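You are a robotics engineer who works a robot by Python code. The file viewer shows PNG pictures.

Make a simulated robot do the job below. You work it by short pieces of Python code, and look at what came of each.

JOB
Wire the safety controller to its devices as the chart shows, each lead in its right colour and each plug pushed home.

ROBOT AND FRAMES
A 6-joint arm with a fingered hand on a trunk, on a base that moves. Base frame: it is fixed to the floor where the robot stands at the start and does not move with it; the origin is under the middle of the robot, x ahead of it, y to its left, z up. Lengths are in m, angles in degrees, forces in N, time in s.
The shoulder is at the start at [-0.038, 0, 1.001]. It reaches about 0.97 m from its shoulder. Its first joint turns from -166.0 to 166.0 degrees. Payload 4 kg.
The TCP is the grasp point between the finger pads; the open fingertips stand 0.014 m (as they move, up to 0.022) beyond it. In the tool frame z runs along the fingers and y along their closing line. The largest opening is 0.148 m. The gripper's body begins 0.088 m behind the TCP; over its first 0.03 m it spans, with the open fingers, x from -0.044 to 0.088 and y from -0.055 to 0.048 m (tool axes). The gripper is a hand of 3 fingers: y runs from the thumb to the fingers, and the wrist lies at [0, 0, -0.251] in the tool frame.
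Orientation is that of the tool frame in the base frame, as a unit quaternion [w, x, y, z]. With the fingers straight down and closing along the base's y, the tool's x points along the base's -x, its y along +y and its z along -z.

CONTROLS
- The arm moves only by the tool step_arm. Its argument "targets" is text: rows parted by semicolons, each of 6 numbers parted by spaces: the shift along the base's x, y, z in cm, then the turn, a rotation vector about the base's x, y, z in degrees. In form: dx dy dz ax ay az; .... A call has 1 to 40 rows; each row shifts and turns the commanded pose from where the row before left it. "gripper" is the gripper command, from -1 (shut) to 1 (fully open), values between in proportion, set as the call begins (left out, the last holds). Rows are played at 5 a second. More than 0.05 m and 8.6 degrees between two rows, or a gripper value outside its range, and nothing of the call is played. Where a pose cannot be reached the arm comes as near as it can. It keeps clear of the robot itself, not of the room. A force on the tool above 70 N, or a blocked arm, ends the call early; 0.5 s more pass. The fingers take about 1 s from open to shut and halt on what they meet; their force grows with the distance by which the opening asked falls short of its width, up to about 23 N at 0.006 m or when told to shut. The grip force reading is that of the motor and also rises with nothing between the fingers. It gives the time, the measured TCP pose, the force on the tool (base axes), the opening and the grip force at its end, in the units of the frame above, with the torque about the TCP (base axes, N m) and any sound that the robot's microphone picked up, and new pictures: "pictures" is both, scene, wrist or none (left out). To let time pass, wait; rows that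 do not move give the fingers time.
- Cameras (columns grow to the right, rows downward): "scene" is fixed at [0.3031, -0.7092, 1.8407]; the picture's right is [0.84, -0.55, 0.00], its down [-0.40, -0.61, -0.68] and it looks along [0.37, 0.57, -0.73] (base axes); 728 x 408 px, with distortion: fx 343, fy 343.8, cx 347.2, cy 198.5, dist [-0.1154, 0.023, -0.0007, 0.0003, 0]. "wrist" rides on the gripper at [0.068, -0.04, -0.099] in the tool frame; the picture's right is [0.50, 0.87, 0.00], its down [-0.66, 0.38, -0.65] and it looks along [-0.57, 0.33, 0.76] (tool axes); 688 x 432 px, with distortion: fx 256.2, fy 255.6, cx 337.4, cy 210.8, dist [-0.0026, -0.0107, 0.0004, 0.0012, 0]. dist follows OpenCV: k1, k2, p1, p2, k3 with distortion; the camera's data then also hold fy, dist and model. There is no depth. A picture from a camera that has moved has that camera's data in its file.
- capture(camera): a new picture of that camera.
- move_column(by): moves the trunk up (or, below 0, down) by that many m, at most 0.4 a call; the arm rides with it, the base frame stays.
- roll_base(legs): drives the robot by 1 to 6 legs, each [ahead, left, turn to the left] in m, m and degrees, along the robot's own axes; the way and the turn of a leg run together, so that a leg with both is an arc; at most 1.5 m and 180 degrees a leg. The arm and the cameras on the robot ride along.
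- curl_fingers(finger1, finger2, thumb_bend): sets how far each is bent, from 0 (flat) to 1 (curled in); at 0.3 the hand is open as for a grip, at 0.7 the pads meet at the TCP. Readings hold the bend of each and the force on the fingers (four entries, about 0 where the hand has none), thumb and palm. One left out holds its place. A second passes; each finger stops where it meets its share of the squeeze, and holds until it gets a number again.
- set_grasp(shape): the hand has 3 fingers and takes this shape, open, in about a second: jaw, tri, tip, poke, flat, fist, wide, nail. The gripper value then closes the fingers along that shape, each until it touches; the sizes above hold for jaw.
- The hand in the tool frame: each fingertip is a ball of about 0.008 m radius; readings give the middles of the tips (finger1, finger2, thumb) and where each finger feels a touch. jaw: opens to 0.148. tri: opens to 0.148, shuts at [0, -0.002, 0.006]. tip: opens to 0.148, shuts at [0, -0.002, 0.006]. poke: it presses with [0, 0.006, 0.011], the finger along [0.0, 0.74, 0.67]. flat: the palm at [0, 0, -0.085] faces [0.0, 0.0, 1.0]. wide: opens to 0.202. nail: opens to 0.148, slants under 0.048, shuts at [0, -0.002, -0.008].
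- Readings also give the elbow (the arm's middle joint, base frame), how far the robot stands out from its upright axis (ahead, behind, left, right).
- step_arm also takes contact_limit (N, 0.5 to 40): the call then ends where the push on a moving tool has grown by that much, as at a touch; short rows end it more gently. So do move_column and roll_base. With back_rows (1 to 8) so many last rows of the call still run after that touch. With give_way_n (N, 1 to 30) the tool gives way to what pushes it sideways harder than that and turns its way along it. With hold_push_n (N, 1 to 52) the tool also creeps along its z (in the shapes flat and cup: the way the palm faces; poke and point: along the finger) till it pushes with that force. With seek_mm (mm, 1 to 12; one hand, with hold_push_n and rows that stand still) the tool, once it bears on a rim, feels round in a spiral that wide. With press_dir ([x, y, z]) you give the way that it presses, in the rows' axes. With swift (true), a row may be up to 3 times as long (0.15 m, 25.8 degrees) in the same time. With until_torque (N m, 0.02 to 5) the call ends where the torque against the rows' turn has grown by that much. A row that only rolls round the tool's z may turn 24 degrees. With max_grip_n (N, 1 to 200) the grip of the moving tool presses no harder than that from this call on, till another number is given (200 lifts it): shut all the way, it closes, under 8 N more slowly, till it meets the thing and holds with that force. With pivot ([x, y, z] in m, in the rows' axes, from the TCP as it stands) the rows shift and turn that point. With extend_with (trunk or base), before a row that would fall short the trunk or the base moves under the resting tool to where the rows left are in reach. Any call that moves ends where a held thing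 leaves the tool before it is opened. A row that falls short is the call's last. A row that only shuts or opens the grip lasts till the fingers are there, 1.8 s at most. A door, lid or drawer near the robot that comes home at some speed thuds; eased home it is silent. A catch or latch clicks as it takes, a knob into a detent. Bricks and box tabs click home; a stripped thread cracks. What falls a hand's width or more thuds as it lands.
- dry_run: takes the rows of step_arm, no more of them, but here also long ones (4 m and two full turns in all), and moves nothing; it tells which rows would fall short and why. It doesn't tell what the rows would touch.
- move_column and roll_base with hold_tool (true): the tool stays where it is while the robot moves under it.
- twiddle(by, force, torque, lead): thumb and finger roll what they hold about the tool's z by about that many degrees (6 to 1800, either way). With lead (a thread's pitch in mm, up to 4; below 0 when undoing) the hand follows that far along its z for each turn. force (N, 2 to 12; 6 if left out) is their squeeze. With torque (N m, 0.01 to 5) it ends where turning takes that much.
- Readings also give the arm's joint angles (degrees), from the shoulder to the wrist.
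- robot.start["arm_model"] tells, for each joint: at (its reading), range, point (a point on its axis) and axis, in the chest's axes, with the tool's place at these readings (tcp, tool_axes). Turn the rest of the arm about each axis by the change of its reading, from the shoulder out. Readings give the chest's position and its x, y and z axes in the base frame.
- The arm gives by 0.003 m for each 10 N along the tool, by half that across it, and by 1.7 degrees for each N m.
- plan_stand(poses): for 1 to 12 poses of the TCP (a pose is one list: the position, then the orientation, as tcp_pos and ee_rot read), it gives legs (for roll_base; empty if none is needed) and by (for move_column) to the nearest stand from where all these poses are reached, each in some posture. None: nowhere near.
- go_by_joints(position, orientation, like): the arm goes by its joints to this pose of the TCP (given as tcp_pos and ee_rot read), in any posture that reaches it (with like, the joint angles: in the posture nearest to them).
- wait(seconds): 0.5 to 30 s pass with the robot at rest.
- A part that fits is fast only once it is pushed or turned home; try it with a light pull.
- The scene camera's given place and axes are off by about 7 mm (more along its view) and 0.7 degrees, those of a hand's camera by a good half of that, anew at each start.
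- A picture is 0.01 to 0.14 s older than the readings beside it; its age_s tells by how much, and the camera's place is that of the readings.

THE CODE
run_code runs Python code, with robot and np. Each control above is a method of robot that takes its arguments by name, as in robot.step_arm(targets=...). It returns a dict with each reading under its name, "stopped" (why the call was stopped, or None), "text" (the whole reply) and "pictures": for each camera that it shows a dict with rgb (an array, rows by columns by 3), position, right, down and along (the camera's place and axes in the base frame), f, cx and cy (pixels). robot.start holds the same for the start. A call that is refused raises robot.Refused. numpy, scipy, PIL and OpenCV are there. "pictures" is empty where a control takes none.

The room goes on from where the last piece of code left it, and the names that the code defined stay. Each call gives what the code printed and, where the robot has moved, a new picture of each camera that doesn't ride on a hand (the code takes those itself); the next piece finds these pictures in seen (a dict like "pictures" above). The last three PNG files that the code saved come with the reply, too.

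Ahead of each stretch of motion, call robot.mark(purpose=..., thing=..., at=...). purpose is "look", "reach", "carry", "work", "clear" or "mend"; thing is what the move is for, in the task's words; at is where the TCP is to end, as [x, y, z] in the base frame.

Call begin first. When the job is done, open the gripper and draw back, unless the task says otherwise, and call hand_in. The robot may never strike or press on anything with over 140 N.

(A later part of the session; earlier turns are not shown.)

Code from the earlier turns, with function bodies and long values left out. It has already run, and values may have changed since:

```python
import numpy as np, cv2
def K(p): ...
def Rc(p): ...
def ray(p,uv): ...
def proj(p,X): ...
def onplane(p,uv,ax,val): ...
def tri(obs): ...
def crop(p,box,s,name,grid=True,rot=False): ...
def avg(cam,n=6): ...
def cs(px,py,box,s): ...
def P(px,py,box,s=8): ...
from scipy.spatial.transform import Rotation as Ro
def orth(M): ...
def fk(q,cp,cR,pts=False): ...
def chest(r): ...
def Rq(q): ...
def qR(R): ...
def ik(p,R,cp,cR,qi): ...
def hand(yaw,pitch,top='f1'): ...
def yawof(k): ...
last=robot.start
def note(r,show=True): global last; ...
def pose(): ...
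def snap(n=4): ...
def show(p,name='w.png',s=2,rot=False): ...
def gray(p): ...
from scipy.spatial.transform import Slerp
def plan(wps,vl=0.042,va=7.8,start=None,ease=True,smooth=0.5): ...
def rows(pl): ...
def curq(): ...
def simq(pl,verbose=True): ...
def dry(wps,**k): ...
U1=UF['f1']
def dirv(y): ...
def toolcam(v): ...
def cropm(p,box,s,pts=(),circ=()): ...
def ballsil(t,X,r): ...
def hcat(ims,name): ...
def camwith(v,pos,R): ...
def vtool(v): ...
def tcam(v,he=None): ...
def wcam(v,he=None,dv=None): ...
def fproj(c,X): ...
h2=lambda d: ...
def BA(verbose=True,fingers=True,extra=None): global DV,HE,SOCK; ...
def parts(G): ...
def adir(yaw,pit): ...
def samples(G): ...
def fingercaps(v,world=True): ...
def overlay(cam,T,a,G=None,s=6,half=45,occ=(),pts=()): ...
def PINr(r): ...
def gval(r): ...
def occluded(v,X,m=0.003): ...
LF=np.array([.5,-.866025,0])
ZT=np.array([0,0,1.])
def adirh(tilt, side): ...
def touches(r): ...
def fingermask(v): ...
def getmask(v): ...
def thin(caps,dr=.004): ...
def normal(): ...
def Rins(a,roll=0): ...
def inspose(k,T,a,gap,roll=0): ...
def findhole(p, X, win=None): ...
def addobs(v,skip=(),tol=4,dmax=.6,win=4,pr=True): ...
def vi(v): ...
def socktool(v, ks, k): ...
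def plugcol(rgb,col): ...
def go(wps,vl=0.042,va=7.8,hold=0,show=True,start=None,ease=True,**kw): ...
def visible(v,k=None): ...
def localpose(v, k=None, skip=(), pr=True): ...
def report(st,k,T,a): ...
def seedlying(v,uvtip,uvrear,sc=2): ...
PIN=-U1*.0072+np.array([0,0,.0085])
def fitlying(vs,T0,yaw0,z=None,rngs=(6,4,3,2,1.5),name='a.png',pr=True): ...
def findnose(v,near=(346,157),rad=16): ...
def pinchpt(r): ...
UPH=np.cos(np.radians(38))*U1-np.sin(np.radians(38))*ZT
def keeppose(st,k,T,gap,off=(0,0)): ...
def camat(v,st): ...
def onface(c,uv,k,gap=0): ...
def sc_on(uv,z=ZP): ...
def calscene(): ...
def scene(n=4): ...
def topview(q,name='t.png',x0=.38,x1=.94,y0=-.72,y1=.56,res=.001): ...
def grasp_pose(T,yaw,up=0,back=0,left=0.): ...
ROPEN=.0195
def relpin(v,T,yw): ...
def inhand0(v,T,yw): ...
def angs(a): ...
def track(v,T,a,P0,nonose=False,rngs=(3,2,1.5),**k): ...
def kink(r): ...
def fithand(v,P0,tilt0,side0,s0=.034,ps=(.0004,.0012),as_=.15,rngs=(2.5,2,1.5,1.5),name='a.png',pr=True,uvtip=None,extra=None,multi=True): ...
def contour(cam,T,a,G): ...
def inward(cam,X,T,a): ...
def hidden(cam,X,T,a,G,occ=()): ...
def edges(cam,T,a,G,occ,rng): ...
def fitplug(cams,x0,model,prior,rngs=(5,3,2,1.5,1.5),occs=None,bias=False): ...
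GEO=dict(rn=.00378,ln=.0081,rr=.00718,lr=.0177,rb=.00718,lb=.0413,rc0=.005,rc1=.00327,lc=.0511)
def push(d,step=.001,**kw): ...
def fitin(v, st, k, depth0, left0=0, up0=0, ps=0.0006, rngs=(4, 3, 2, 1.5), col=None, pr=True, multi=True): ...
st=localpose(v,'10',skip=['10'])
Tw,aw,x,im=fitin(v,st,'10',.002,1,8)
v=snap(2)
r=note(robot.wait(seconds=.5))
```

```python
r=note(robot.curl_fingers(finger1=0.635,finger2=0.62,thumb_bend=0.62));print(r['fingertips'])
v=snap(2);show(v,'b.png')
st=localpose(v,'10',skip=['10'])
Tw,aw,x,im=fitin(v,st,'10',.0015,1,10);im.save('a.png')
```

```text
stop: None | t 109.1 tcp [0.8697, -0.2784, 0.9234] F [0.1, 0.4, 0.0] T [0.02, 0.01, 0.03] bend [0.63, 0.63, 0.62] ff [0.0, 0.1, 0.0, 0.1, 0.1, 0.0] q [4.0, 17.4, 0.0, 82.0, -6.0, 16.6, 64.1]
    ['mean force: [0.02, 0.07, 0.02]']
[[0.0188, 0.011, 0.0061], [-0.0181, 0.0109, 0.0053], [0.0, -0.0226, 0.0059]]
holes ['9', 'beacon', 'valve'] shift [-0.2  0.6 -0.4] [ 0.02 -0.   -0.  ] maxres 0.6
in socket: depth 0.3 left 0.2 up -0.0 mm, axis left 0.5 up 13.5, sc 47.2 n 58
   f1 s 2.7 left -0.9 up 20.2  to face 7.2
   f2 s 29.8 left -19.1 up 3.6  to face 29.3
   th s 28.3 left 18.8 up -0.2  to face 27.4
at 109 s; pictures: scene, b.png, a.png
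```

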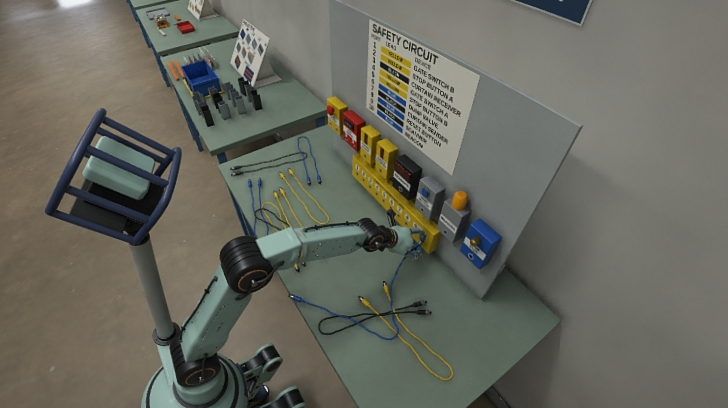

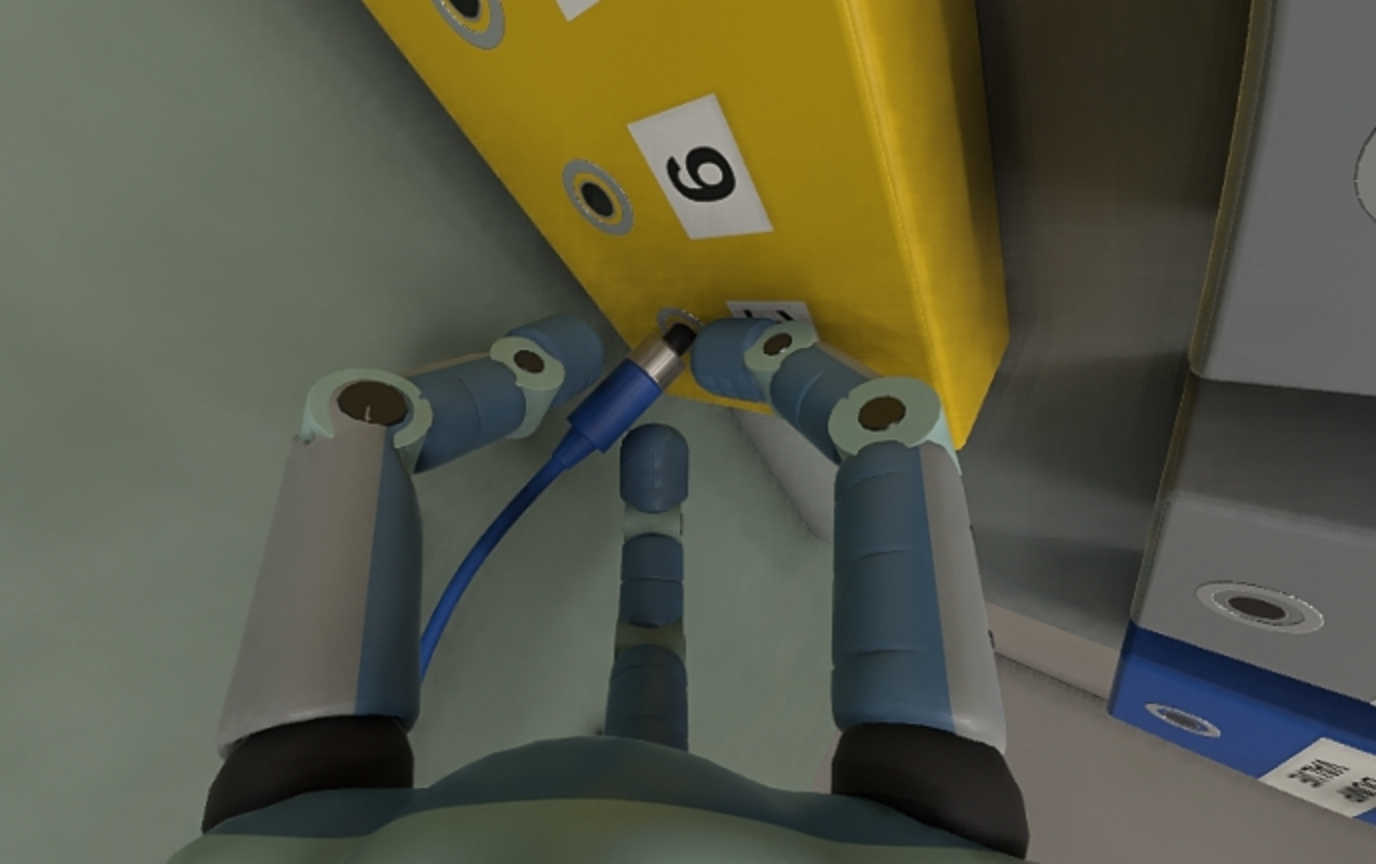

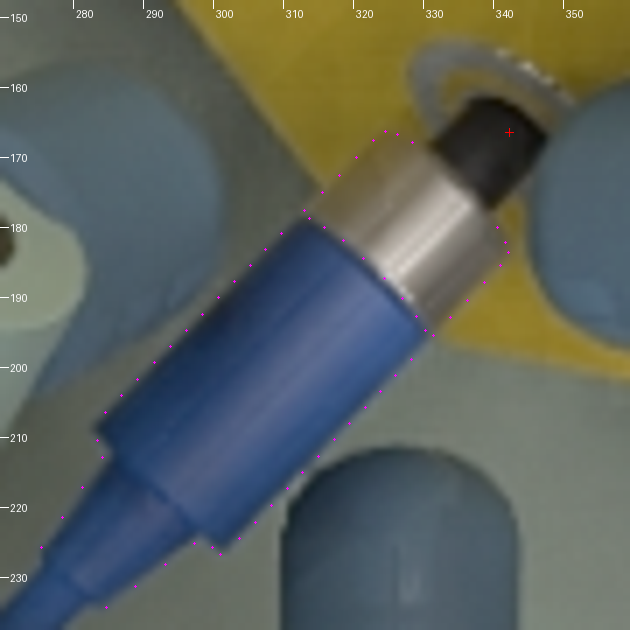

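```python
PC=-U1*.006+ZT*.0062
tgt=Tw-aw*.0475-np.array([0,0,.0005])
R=Ro.from_rotvec(normal()*np.radians(-3)).as_matrix()@st[1]
r=go([(tgt-R@PC,R)],vl=.008,start=st,hold=1)
v=snap(1);st=localpose(v,'10',skip=['10']);Tw,aw,x,im0=fitin(v,st,'10',x[0],*np.degrees(x[3:]),multi=False)
r=note(robot.curl_fingers(finger1=0.66,finger2=0.71,thumb_bend=0.71));kink(r)
v=snap(1);st=localpose(v,'10',skip=['10']);Tw,aw,x,im=fitin(v,st,'10',x[0],*np.degrees(x[3:]),multi=False);hcat([im0,im],'a.png')
```

```text
stop: None | t 110.2 tcp [0.8491, -0.277, 0.9129] F [-0.2, 0.1, 0.2] T [-0.04, 0.0, 0.01] bend [0.63, 0.62, 0.62] ff [0.0, 0.0, 0.0, 0.1, 0.1, 0.1] q [3.1, 14.8, 0.0, 88.4, -19.2, 13.2, 75.3]
    ["joints allow a turn about the tool's z of: [100.0, -250.0]"]
    err mm [ 0.2 -0.5  0.2] deg [ 0.3  -0.03  0.13]
holes ['9', 'beacon', 'valve'] shift [ 0.5 -0.4 -0.6] [ 0.03 -0.01 -0.03] maxres 0.6
in socket: depth 0.5 left -0.0 up -0.1 mm, axis left 1.7 up 15.7, sc 52.0 n 57
   f1 s 24.9 left 1.9 up 16.6  to face 28.1
   f2 s 53.1 left -17.3 up 1.3  to face 50.4
   th s 51.2 left 20.7 up -3.6  to face 48.4
stop: None | t 111.5 tcp [0.8492, -0.2771, 0.913] F [0.0, 0.5, -0.5] T [0.0, 0.02, 0.0] bend [0.66, 0.66, 0.67] ff [0.1, 0.0, 0.0, 0.0, 0.0, 0.1] q [3.1, 14.8, 0.0, 88.3, -19.1, 13.3, 75.2]
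    ['mean force: [-0.17, -0.15, 0.14]']
holes ['9', 'beacon', 'valve'] shift [ 0.4 -0.4 -0.6] [ 0.02 -0.01 -0.03] maxres 0.6
in socket: depth 0.5 left 0.0 up -0.2 mm, axis left 4.1 up 17.7, sc 45.2 n 56
   f1 s 28.6 left 3.0 up 14.5  to face 31.5
   f2 s 51.1 left -10.1 up 4.4  to face 48.7
   th s 47.1 left 14.1 up 1.5  to face 45.7
at 111 s; pictures: scene, a.png
```

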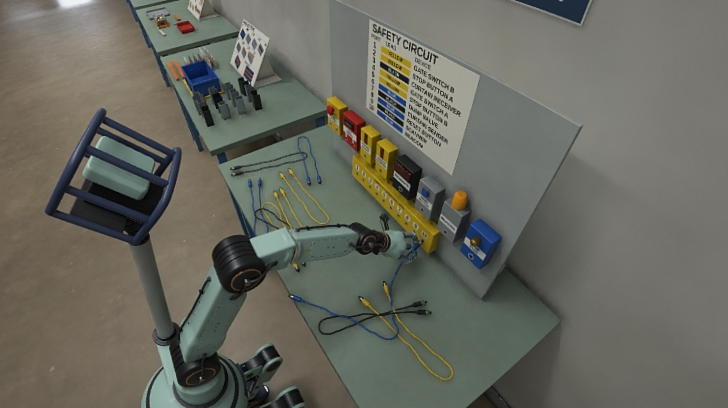

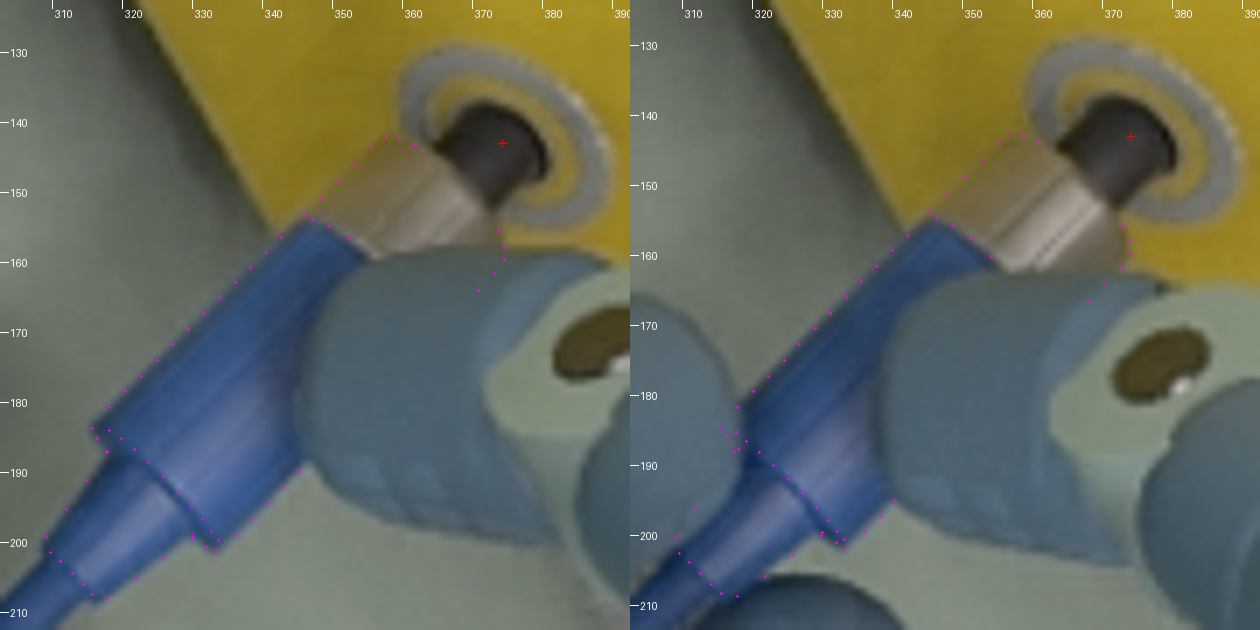

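```python
r=note(robot.wait(seconds=.5));kink(r);print(r['fingertips'])
v=snap(1);st=localpose(v,'10',skip=['10']);Tw,aw,x,im=fitin(v,st,'10',x[0],*np.degrees(x[3:]));im.save('a.png');show(v,'b.png')
```

```text
stop: None | t 112.0 tcp [0.8488, -0.277, 0.9128] F [-2.1, 0.4, -0.6] T [-0.02, -0.01, 0.02] bend [0.66, 0.66, 0.69] ff [0.0, 1.0, 0.0, 0.0, 1.4, 0.1] q [3.1, 14.8, 0.0, 88.3, -19.1, 13.3, 75.2]
    ['mean force: [-0.48, -0.16, 0.19]', 'touch: [-, [-0.0097, 0.0028, 0.0095], [0.0013, -0.0038, 0.0111]]']
   kink f2 32 thumb 3 mean 17 tips [[0.0142, 0.008, 0.0061], [-0.0115, 0.0072, 0.0056], [0.0001, -0.0087, 0.0063]] open 0.0067 grip 0.8
[[0.0142, 0.008, 0.0061], [-0.0115, 0.0072, 0.0056], [0.0001, -0.0087, 0.0063]]
holes ['9', 'beacon', 'valve'] shift [ 0.5 -0.4 -0.7] [ 0.03 -0.01 -0.03] maxres 0.7
in socket: depth 0.2 left -0.2 up -0.2 mm, axis left 2.8 up 16.9, sc 37.8 n 43
   f1 s 28.9 left 2.7 up 14.1  to face 31.8
   f2 s 49.0 left -9.4 up 4.1  to face 47.4
   th s 45.5 left 9.8 up 2.2  to face 44.4
at 112 s; pictures: scene, a.png, b.png
```

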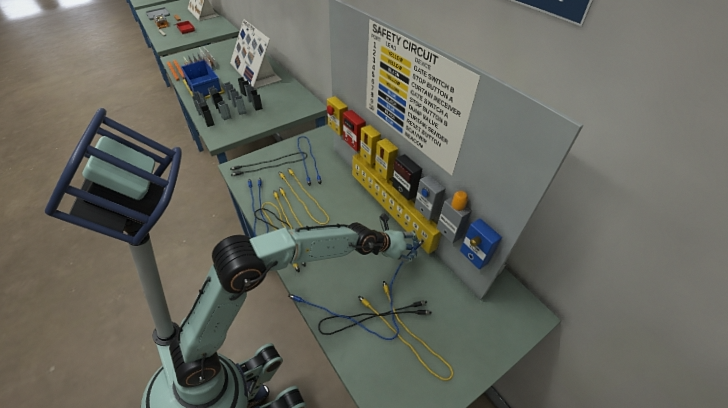

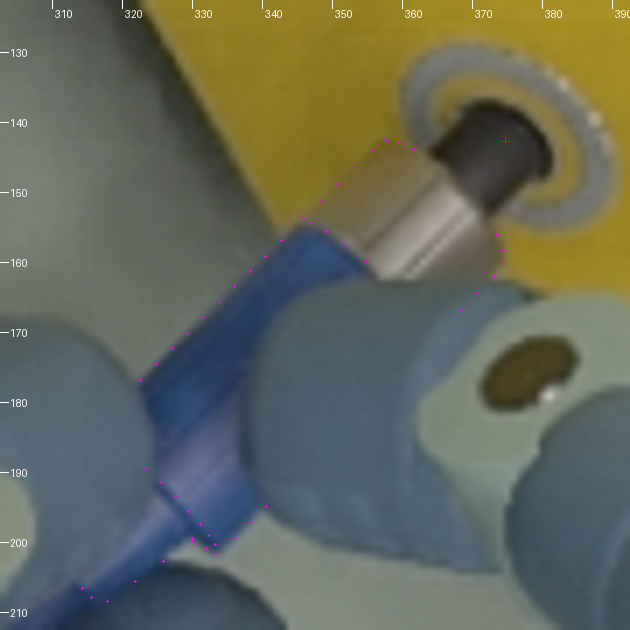

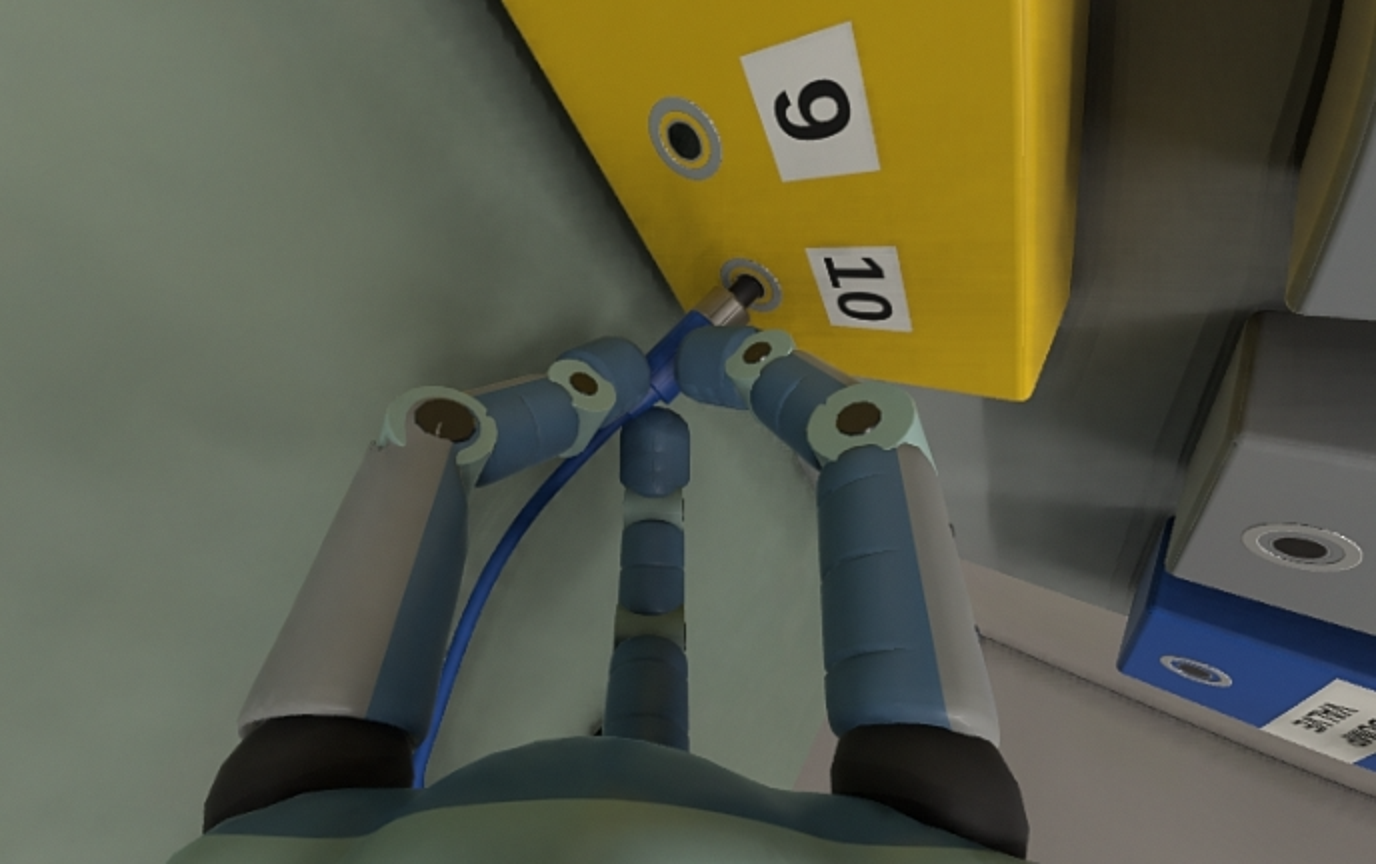

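```python
n=normal();ey=np.cross([0,0,1.],n)
mid=st[0]+st[1]@((v['tips'][1]+v['tips'][2])/2)
rel=mid-Tw
wps=[]
for f in(.25,.5,.75,1.):
    Rot=Ro.from_rotvec(np.cross(aw,n)/np.linalg.norm(np.cross(aw,n))*np.arccos(aw@n)*f).as_matrix()
    wps.append((st[0]+Rot@rel-rel+n*(.0008+.0022*f),st[1]))
r=go(wps,vl=.003,start=st,hold=1,ease=False);kink(r)
v=snap(1);st=localpose(v,'10',skip=['10']);Tw,aw,x,im=fitin(v,st,'10',.002,1,2);im.save('a.png')
```

```text
stop: stopped in row 6: the held thing left the tool; the commanded pose is now the measured one | t 113.5 tcp [0.849, -0.2759, 0.9232] F [0.4, 0.1, 0.2] T [-0.01, 0.02, 0.0] bend [0.66, 0.67, 0.71] ff [0.0, 0.0, 0.0, 0.1, 0.1, 0.0] q [2.9, 14.4, 0.0, 87.2, -17.8, 14.8, 73.9]
    ["joints allow a turn about the tool's z of: [100.0, -250.0]", 'stopped in row 6: the held thing left the tool; the commanded pose is now the measured one']
    err mm [-1.6 -1.8 -3.4] deg [-0.05 -0.14  0.04]
holes ['9', 'beacon', 'valve'] shift [ 0.3  0.8 -0. ] [ 0.02 -0.01 -0.01] maxres 0.8
in socket: depth 0.0 left 0.1 up -0.1 mm, axis left 5.3 up 19.5, sc 21.7 n 24
   f1 s 23.4 left 4.5 up 23.8  to face 30.8
   f2 s 44.4 left -6.7 up 13.2  to face 45.7
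   th s 39.6 left 10.5 up 15.0  to face 43.5
at 114 s; pictures: scene, a.png
```

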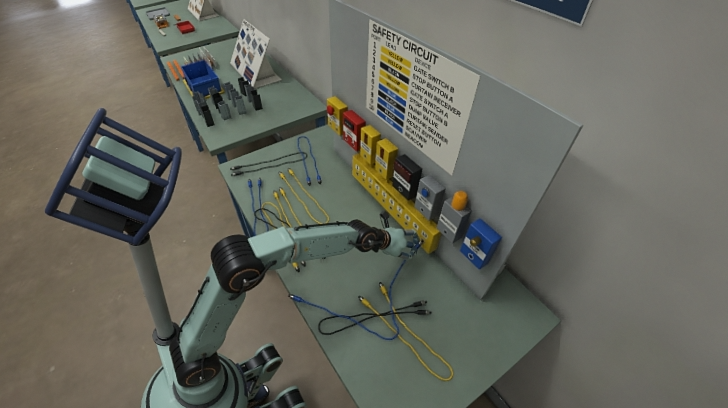

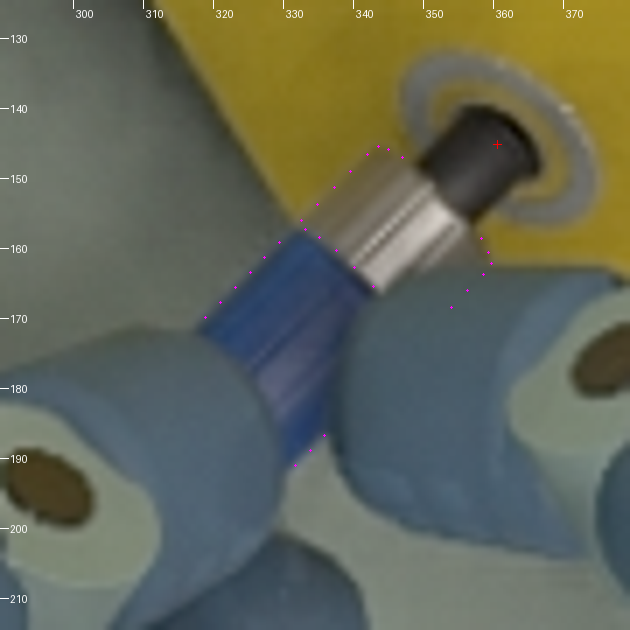

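```python
r=note(robot.curl_fingers(finger1=0.60,finger2=0.63,thumb_bend=0.63))
v=snap(1);st=localpose(v,'10',skip=['10']);Tw,aw,x,im0=fitin(v,st,'10',x[0],*np.degrees(x[3:]),multi=False)
upv=np.array([0,0,1.])-aw*aw[2];upv/=np.linalg.norm(upv)
tgt=Tw-aw*.0465-upv*.003
R=Ro.from_rotvec(normal()*np.radians(-5)).as_matrix()@st[1]
r=go([(tgt-R@PC,R)],vl=.006,start=st,hold=2)
v=snap(1);st=localpose(v,'10',skip=['10']);Tw,aw,x,im=fitin(v,st,'10',x[0],*np.degrees(x[3:]),multi=False);hcat([im0,im],'a.png')
```

```text
stop: None | t 115.1 tcp [0.8489, -0.2758, 0.9232] F [0.0, 0.6, 0.7] T [0.0, 0.01, -0.01] bend [0.63, 0.63, 0.65] ff [0.0, 0.1, 0.0, 0.1, 0.0, 0.1] q [2.9, 14.4, 0.0, 87.2, -17.7, 14.8, 73.9]
    ['mean force: [0.08, -0.07, 0.03]']
holes ['9', 'beacon', 'valve'] shift [ 0.2  0.8 -0. ] [ 0.01 -0.01 -0.01] maxres 0.8
in socket: depth -0.6 left -0.0 up 0.0 mm, axis left 5.0 up 20.1, sc 38.8 n 43
   f1 s 17.3 left 3.8 up 26.4  to face 26.7
   f2 s 45.7 left -12.3 up 13.4  to face 47.2
   th s 42.7 left 18.1 up 12.8  to face 46.8
stop: None | t 117.2 tcp [0.8518, -0.2801, 0.9053] F [-0.1, 0.1, 0.7] T [-0.02, -0.01, 0.04] bend [0.6, 0.63, 0.63] ff [0.0, 0.0, 0.0, 0.0, 0.1, 0.1] q [1.8, 15.7, 0.0, 88.5, -38.2, 14.0, 90.6]
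    ['mean force: [-0.05, -0.01, -0.26]', "joints allow a turn about the tool's z of: [80.0, -260.0]"]
    err mm [ 0.2 -0.7  0. ] deg [0.1  0.05 0.07]
holes ['9', 'beacon', 'valve'] shift [ 1.4  0.2 -0.4] [ 0.09 -0.02 -0.03] maxres 1.4
in socket: depth -1.0 left -0.0 up 0.0 mm, axis left 2.5 up -4.4, sc 1.5 n 3
   f1 s 21.9 left 0.6 up 4.8  to face 22.5
   f2 s 45.2 left -19.5 up -22.1  to face 46.9
   th s 41.4 left 15.2 up -29.0  to face 45.2
at 117 s; pictures: scene, a.png
```

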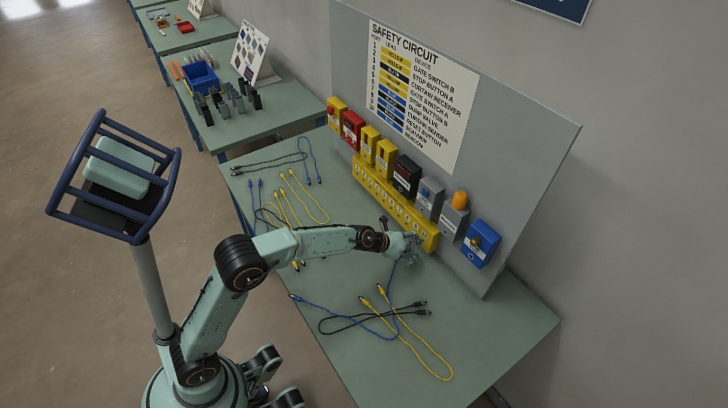

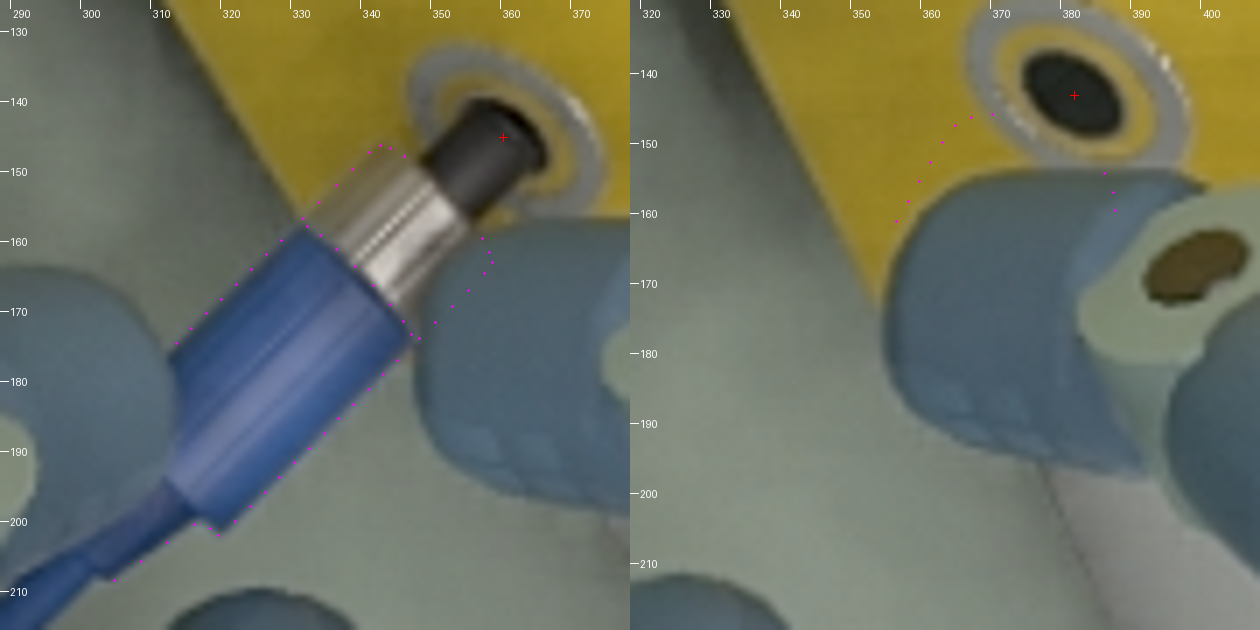

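```python
vv=snap();show(vv,'b.png');topview(scene(),'a.png')
```

```text
at 118 s; pictures: b.png, a.png
```

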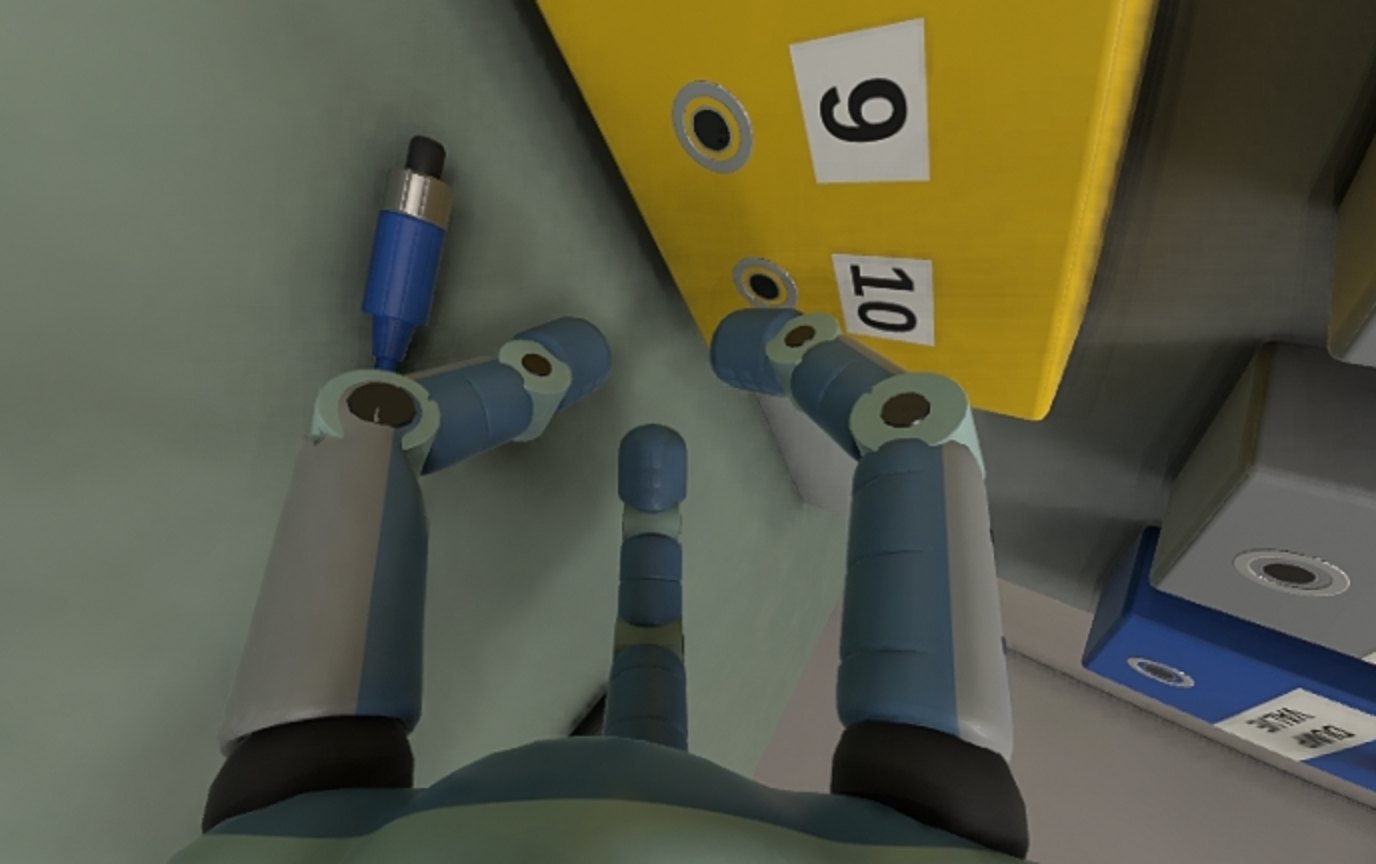

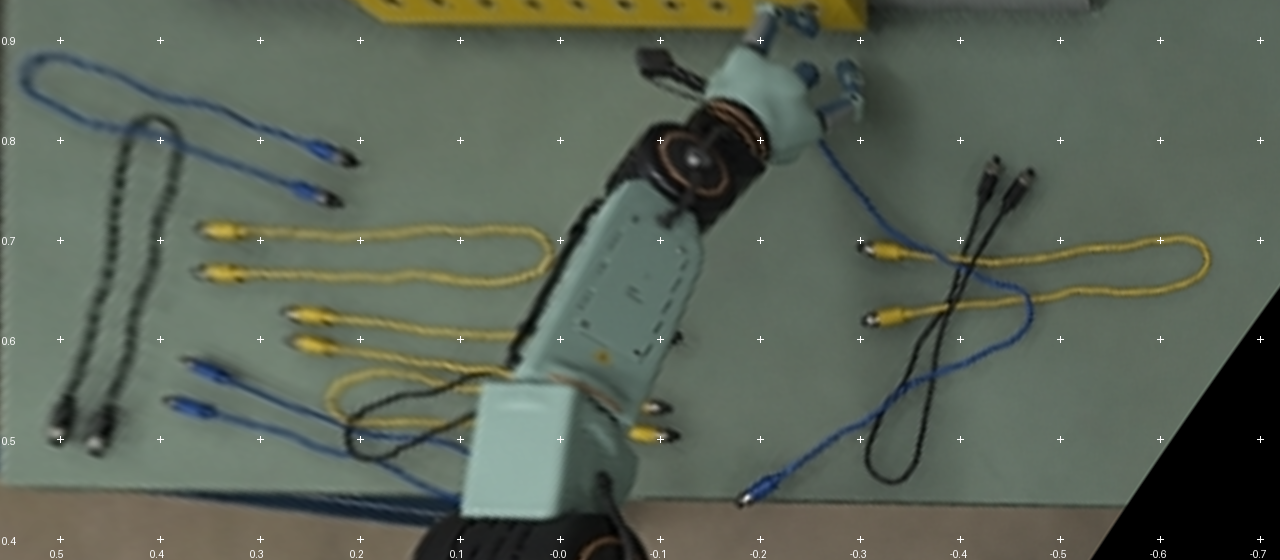

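```python
def descend(v,T,yw,name='a.png'):
    T,yw=fitlying([v],T,yw,name=None);relpin(v,T,yw);im=fitlying.ims[0]
    r=go([grasp_pose(T,yw,.005),grasp_pose(T,yw,-.004)],vl=.006,start=vtool(v),hold=1)
    va=snap(2);pp,RR=vtool(va);tz=(pp+va['tips']@RR.T)[:,2];print('tips z',tz.round(4))
    T,yw=fitlying([va],T,yw,z=tz[2]-.0022,name=None,rngs=(4,3,2,1.5));al_,lf=relpin(va,T,yw)
    hcat([im,fitlying.ims[0]],name)
    return va,T,yw,al_,lf
def pinch():
    r=note(robot.step_arm(targets=';'.join(['0 0 0 0 0 0']*3),gripper=gval(.013),max_grip_n=6));kink(r)
    r=note(robot.curl_fingers(finger1=0.64));kink(r)
    return r
T,yw=seedlying(vv,(427,145),(390,360));T,yw=fitlying([vv],T,yw,name=None)
pg=grasp_pose(T,yw,.02,.003);p0,R0=pose()
robot.mark(purpose='mend',thing='dropped blue plug',at=list(grasp_pose(T,yw)[0]))
wp=[(p0*.45+pg[0]*.55+[-.006,0,.004],Slerp([0,1],Ro.from_matrix([R0,pg[1]]))(.55).as_matrix()),pg]
r=go(wp,vl=.012,va=5,gripper=gval(ROPEN),hold=1);print(r['fingertips'])
v=snap(2)
va,T,yw,al_,lf=descend(v,T,yw)
if abs(lf)<.0025 and .029<al_<.036 and last['ft_force'][2]>3:
    pinch()
    robot.mark(purpose='carry',thing='blue lead, first plug, to controller port 10',at=[0.855,-0.278,0.927])
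    p,R=pose()
    r=go([(p+[-.004,-.002,.018],R)],vl=.008,hold=1,max_grip_n=16);kink(r)
    vc=snap(1);crop(vc,(290,130,370,230),6,'b.png')
```

```text
plug tip [ 0.8668 -0.2157] yaw 31.5 66 54
stop: None | t 120.6 tcp [0.8338, -0.2362, 0.891] F [-0.5, 0.7, -0.7] T [0.01, 0.0, 0.0] bend [0.64, 0.64, 0.63] ff [0.1, 0.0, 0.1, 0.1, 0.1, 0.0] q [14.1, 20.3, 0.0, 84.4, 67.5, 41.6, -28.5]
    ["joints allow a turn about the tool's z of: [200.0, -140.0]"]
    err mm [-1.1 -0.4  1. ] deg [-0.   -0.31 -0.02]
[[0.0168, 0.01, 0.0061], [-0.0173, 0.0104, 0.0063], [-0.0004, -0.0199, 0.0062]]
plug tip [ 0.8683 -0.2151] yaw 31.5 60 59
along 0.0369 left -0.0004
stop: None | t 122.5 tcp [0.8371, -0.2334, 0.8683] F [-1.4, 1.9, 3.4] T [0.06, 0.01, -0.01] bend [0.68, 0.67, 0.64] ff [0.1, 2.0, 0.0, 0.1, 4.8, 0.0] q [13.6, 22.4, 0.0, 84.5, 68.9, 40.5, -30.5]
    ['touch: [-, [-0.0111, 0.0029, 0.0055], [-0.0035, -0.0147, 0.0093]]', "joints allow a turn about the tool's z of: [200.0, -140.0]"]
    err mm [-1.8  0.3  2.3] deg [-0.03  0.25 -0.03]
tips z [0.8762 0.8583 0.8587]
plug tip [ 0.8677 -0.2158] yaw 32.1 49 47
along 0.0327 left -0.0002
stop: None | t 123.5 tcp [0.8368, -0.2333, 0.8681] F [-0.9, -0.7, 2.5] T [0.03, 0.02, 0.0] bend [0.71, 0.67, 0.65] ff [0.6, 4.0, 0.0, 0.0, 7.2, 0.0] q [13.6, 22.4, 0.0, 84.6, 68.9, 40.5, -30.5]
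    ['mean force: [-0.75, 0.3, 3.04]', 'touch: [[0.003, 0.0038, 0.0106], [-0.0092, 0.0036, 0.0039], [-0.0046, -0.012, 0.0079]]', "joints allow a turn about the tool's z of: [200.0, -140.0]"]
   kink f2 1 thumb 37 mean 19 tips [[0.0065, 0.0037, 0.0017], [-0.012, 0.0087, 0.0039], [0.0004, -0.0153, 0.0048]] open 0.0182 grip 6.1
stop: None | t 124.4 tcp [0.837, -0.2335, 0.8682] F [-0.3, -0.4, 2.8] T [0.03, 0.0, 0.03] bend [0.7, 0.67, 0.65] ff [0.1, 4.4, 0.0, 0.0, 7.7, 0.1] q [13.6, 22.4, 0.0, 84.5, 68.9, 40.5, -30.5]
    ['mean force: [-0.67, 0.25, 2.95]', 'touch: [-, [-0.0086, 0.0049, 0.0047], [-0.0036, -0.0117, 0.0098]]']
   kink f2 -2 thumb 41 mean 19 tips [[0.0103, 0.0064, 0.0022], [-0.0112, 0.009, 0.0047], [0.0004, -0.0153, 0.0048]] open 0.0085 grip 6.1
stop: None | t 125.6 tcp [0.834, -0.2359, 0.8845] F [-0.3, 0.6, -0.4] T [-0.01, -0.03, 0.01] bend [0.64, 0.68, 0.65] ff [0.0, 3.7, 0.0, 0.1, 3.8, 0.1] q [14.0, 20.8, 0.0, 84.3, 66.9, 41.4, -28.1]
    ['touch: [-, [-0.0092, 0.0028, 0.0049], [-0.0039, -0.0103, 0.0047]]', "joints allow a turn about the tool's z of: [200.0, -140.0]"]
    err mm [ 1.  -0.4 -1.7] deg [-0.05  0.14 -0.05]
   kink f2 21 thumb 7 mean 14 tips [[0.0169, 0.0105, 0.0029], [-0.0103, 0.008, 0.0039], [0.0009, -0.016, 0.0049]] open 0.0174 grip 3.3
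at 126 s; pictures: scene, a.png, b.png
```

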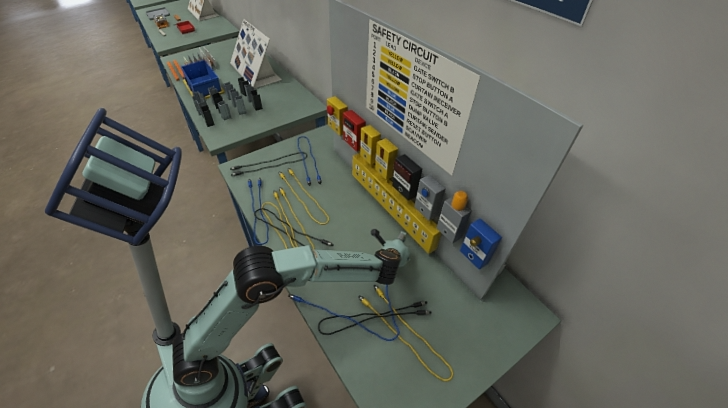

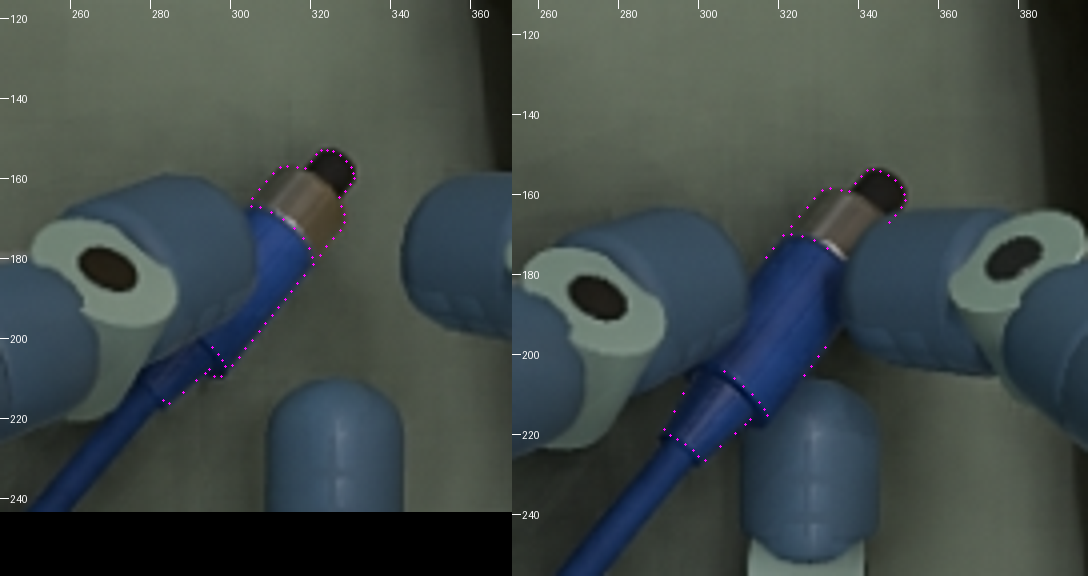

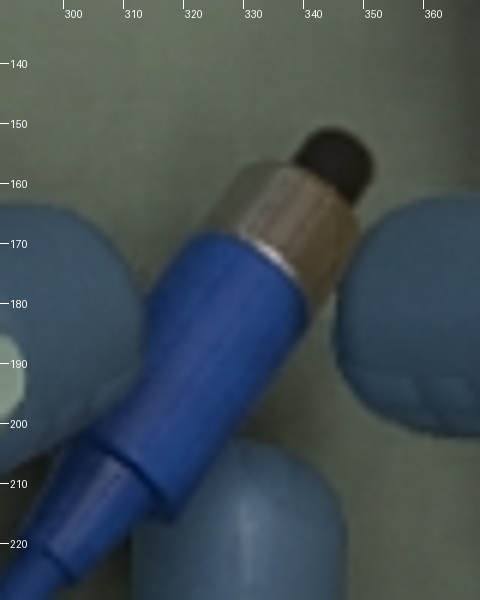

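```python
r=note(robot.curl_fingers(finger2=0.82,thumb_bend=0.82));kink(r)
vd=snap(1)
r=note(robot.wait(seconds=1.5));kink(r)
ve=snap(1)
hcat([crop(x,(290,130,370,230),6,'t.jpg') for x in(vc,vd,ve)],'a.png')
```

```text
stop: None | t 127.2 tcp [0.8342, -0.2359, 0.8841] F [0.5, 0.5, 0.0] T [0.01, 0.01, 0.04] bend [0.64, 0.69, 0.67] ff [0.0, 7.4, 0.0, 0.0, 7.0, 0.0] q [14.0, 20.8, 0.0, 84.3, 66.9, 41.4, -28.1]
    ['mean force: [0.15, 0.1, -0.18]', 'touch: [-, [-0.0075, 0.0054, 0.005], [-0.0026, -0.0087, 0.006]]']
   kink f2 31 thumb 2 mean 17 tips [[0.0169, 0.0105, 0.0029], [-0.008, 0.0101, 0.0033], [0.0002, -0.0127, 0.0062]] open 0.015 grip 7.2
stop: None | t 129.0 tcp [0.8343, -0.2359, 0.8842] F [-0.3, 0.0, -1.3] T [0.02, -0.02, 0.01] bend [0.64, 0.69, 0.67] ff [0.1, 7.4, 0.0, 0.1, 6.8, 0.1] q [14.0, 20.8, 0.0, 84.3, 66.9, 41.4, -28.1]
    ['mean force: [-0.04, 0.09, -0.18]', 'touch: [-, [-0.0071, 0.0046, 0.0051], [-0.0032, -0.0088, 0.0063]]']
   kink f2 24 thumb 3 mean 13 tips [[0.0169, 0.0105, 0.0029], [-0.0079, 0.0104, 0.004], [0.0001, -0.0136, 0.0064]] open 0.0151 grip 6.9
at 129 s; pictures: scene, a.png
```

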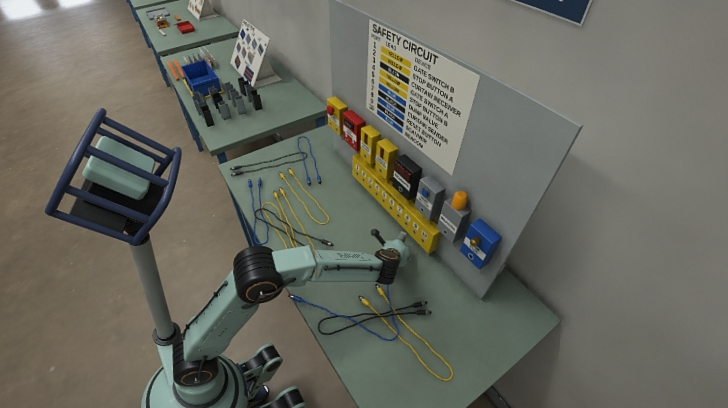

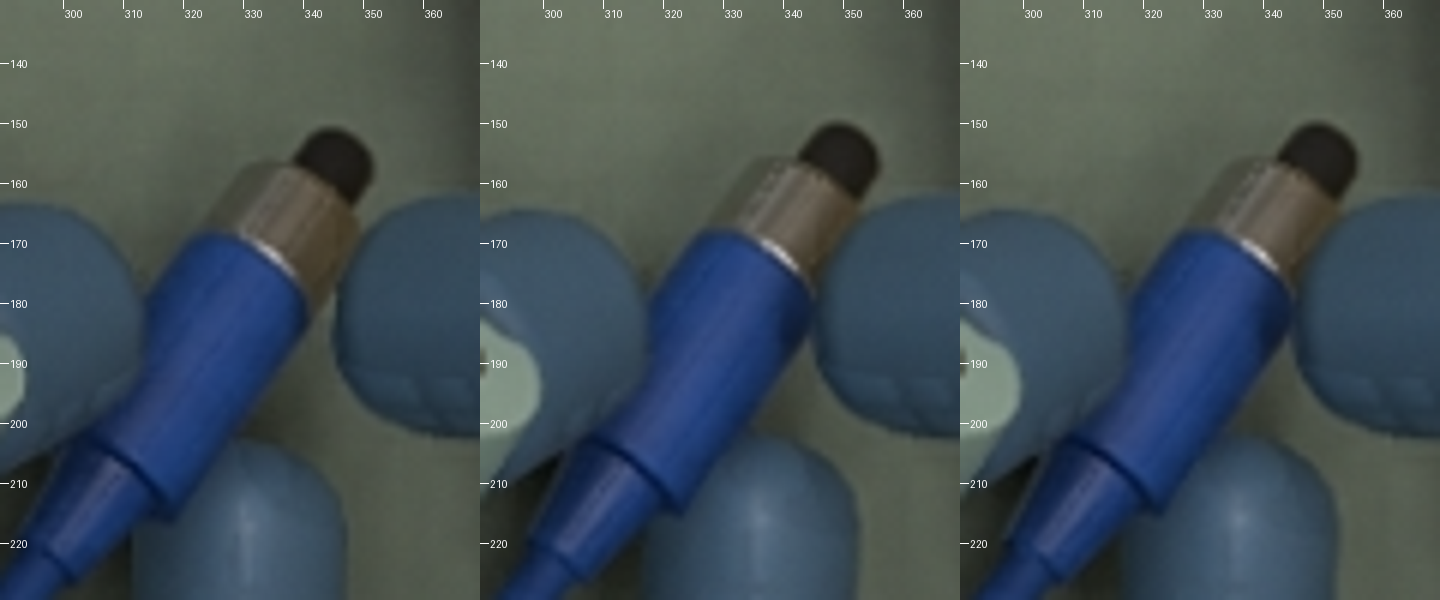

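```python
robot.mark(purpose='mend',thing='blue plug, new hold behind its shoulder',at=[0.826,-0.24,0.868])
pp,RR=vtool(ve)
r=go([(pp+[0,0,-.0135],RR)],vl=.007,start=(pp,RR))
r=note(robot.step_arm(targets='0 0 0 0 0 0;0 0 0 0 0 0',gripper=gval(.024)));print(r['fingertips'])
v=snap(2);pp,RR=vtool(v)
T,yw=seedlying(v,findnose(v),(300,222),1);T,yw=fitlying([v],T,yw,rngs=(8,6,4,3,2,1.5));relpin(v,T,yw)
```

```text
stop: None | t 129.9 tcp [0.8345, -0.2354, 0.8711] F [1.1, -0.3, -0.1] T [0.0, -0.02, 0.01] bend [0.64, 0.69, 0.67] ff [0.0, 7.4, 0.0, 0.1, 6.8, 0.0] q [13.9, 21.7, 0.0, 85.1, 68.7, 40.7, -30.4]
    ['touch: [-, [-0.0078, 0.0045, 0.0052], [-0.003, -0.0081, 0.0062]]', "joints allow a turn about the tool's z of: [200.0, -140.0]"]
    err mm [-0.9  0.9  1.6] deg [0.08 0.14 0.17]
stop: None | t 131.4 tcp [0.8348, -0.2354, 0.8711] F [-0.1, 0.3, 1.7] T [-0.01, -0.02, -0.03] bend [0.62, 0.62, 0.61] ff [0.1, 0.8, 0.0, 0.0, 0.5, 0.0] q [13.9, 21.6, 0.0, 85.1, 68.6, 40.7, -30.4]
    ['mean force: [-0.02, 0.14, 0.53]', 'touch: [-, [-0.0264, 0.0107, 0.0107], [-0.0048, -0.0249, 0.0147]]', "joints allow a turn about the tool's z of: [200.0, -140.0]"]
[[0.0203, 0.0119, 0.0042], [-0.0203, 0.0119, 0.005], [0.0003, -0.0238, 0.0062]]
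plug tip [ 0.8668 -0.2172] yaw 31.0 89 82
along 0.0349 left -0.0015
at 132 s; pictures: scene, a.png
```

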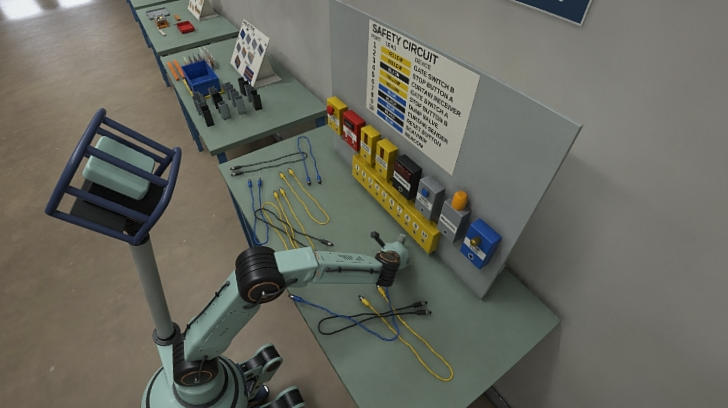

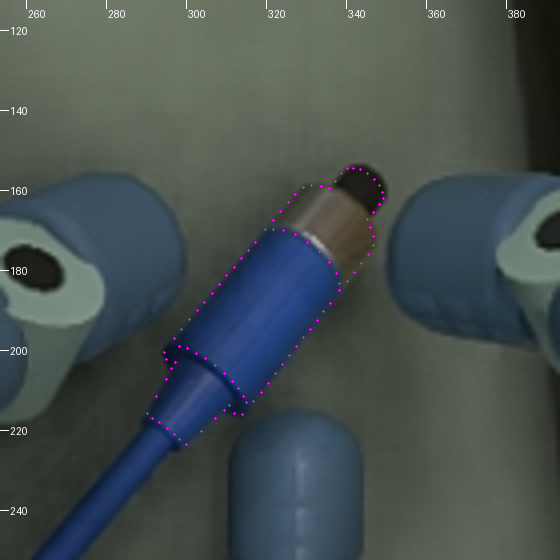

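```python
import inspect
print(GEO, PIN, PC, UPH, LF, U1, ZT)
v=snap(1) if False else v
show(v,'a.png')
```

```text
{'rn': 0.00378, 'ln': 0.0081, 'rr': 0.00718, 'lr': 0.0177, 'rb': 0.00718, 'lb': 0.0413, 'rc0': 0.005, 'rc1': 0.00327, 'lc': 0.0511} [-0.00623538 -0.0036      0.0085    ] [-0.00519615 -0.003       0.0062    ] [ 0.68243701  0.39400538 -0.61566148] [ 0.5      -0.866025  0.      ] [0.866025 0.5      0.      ] [0. 0. 1.]
at 132 s; pictures: a.png
```

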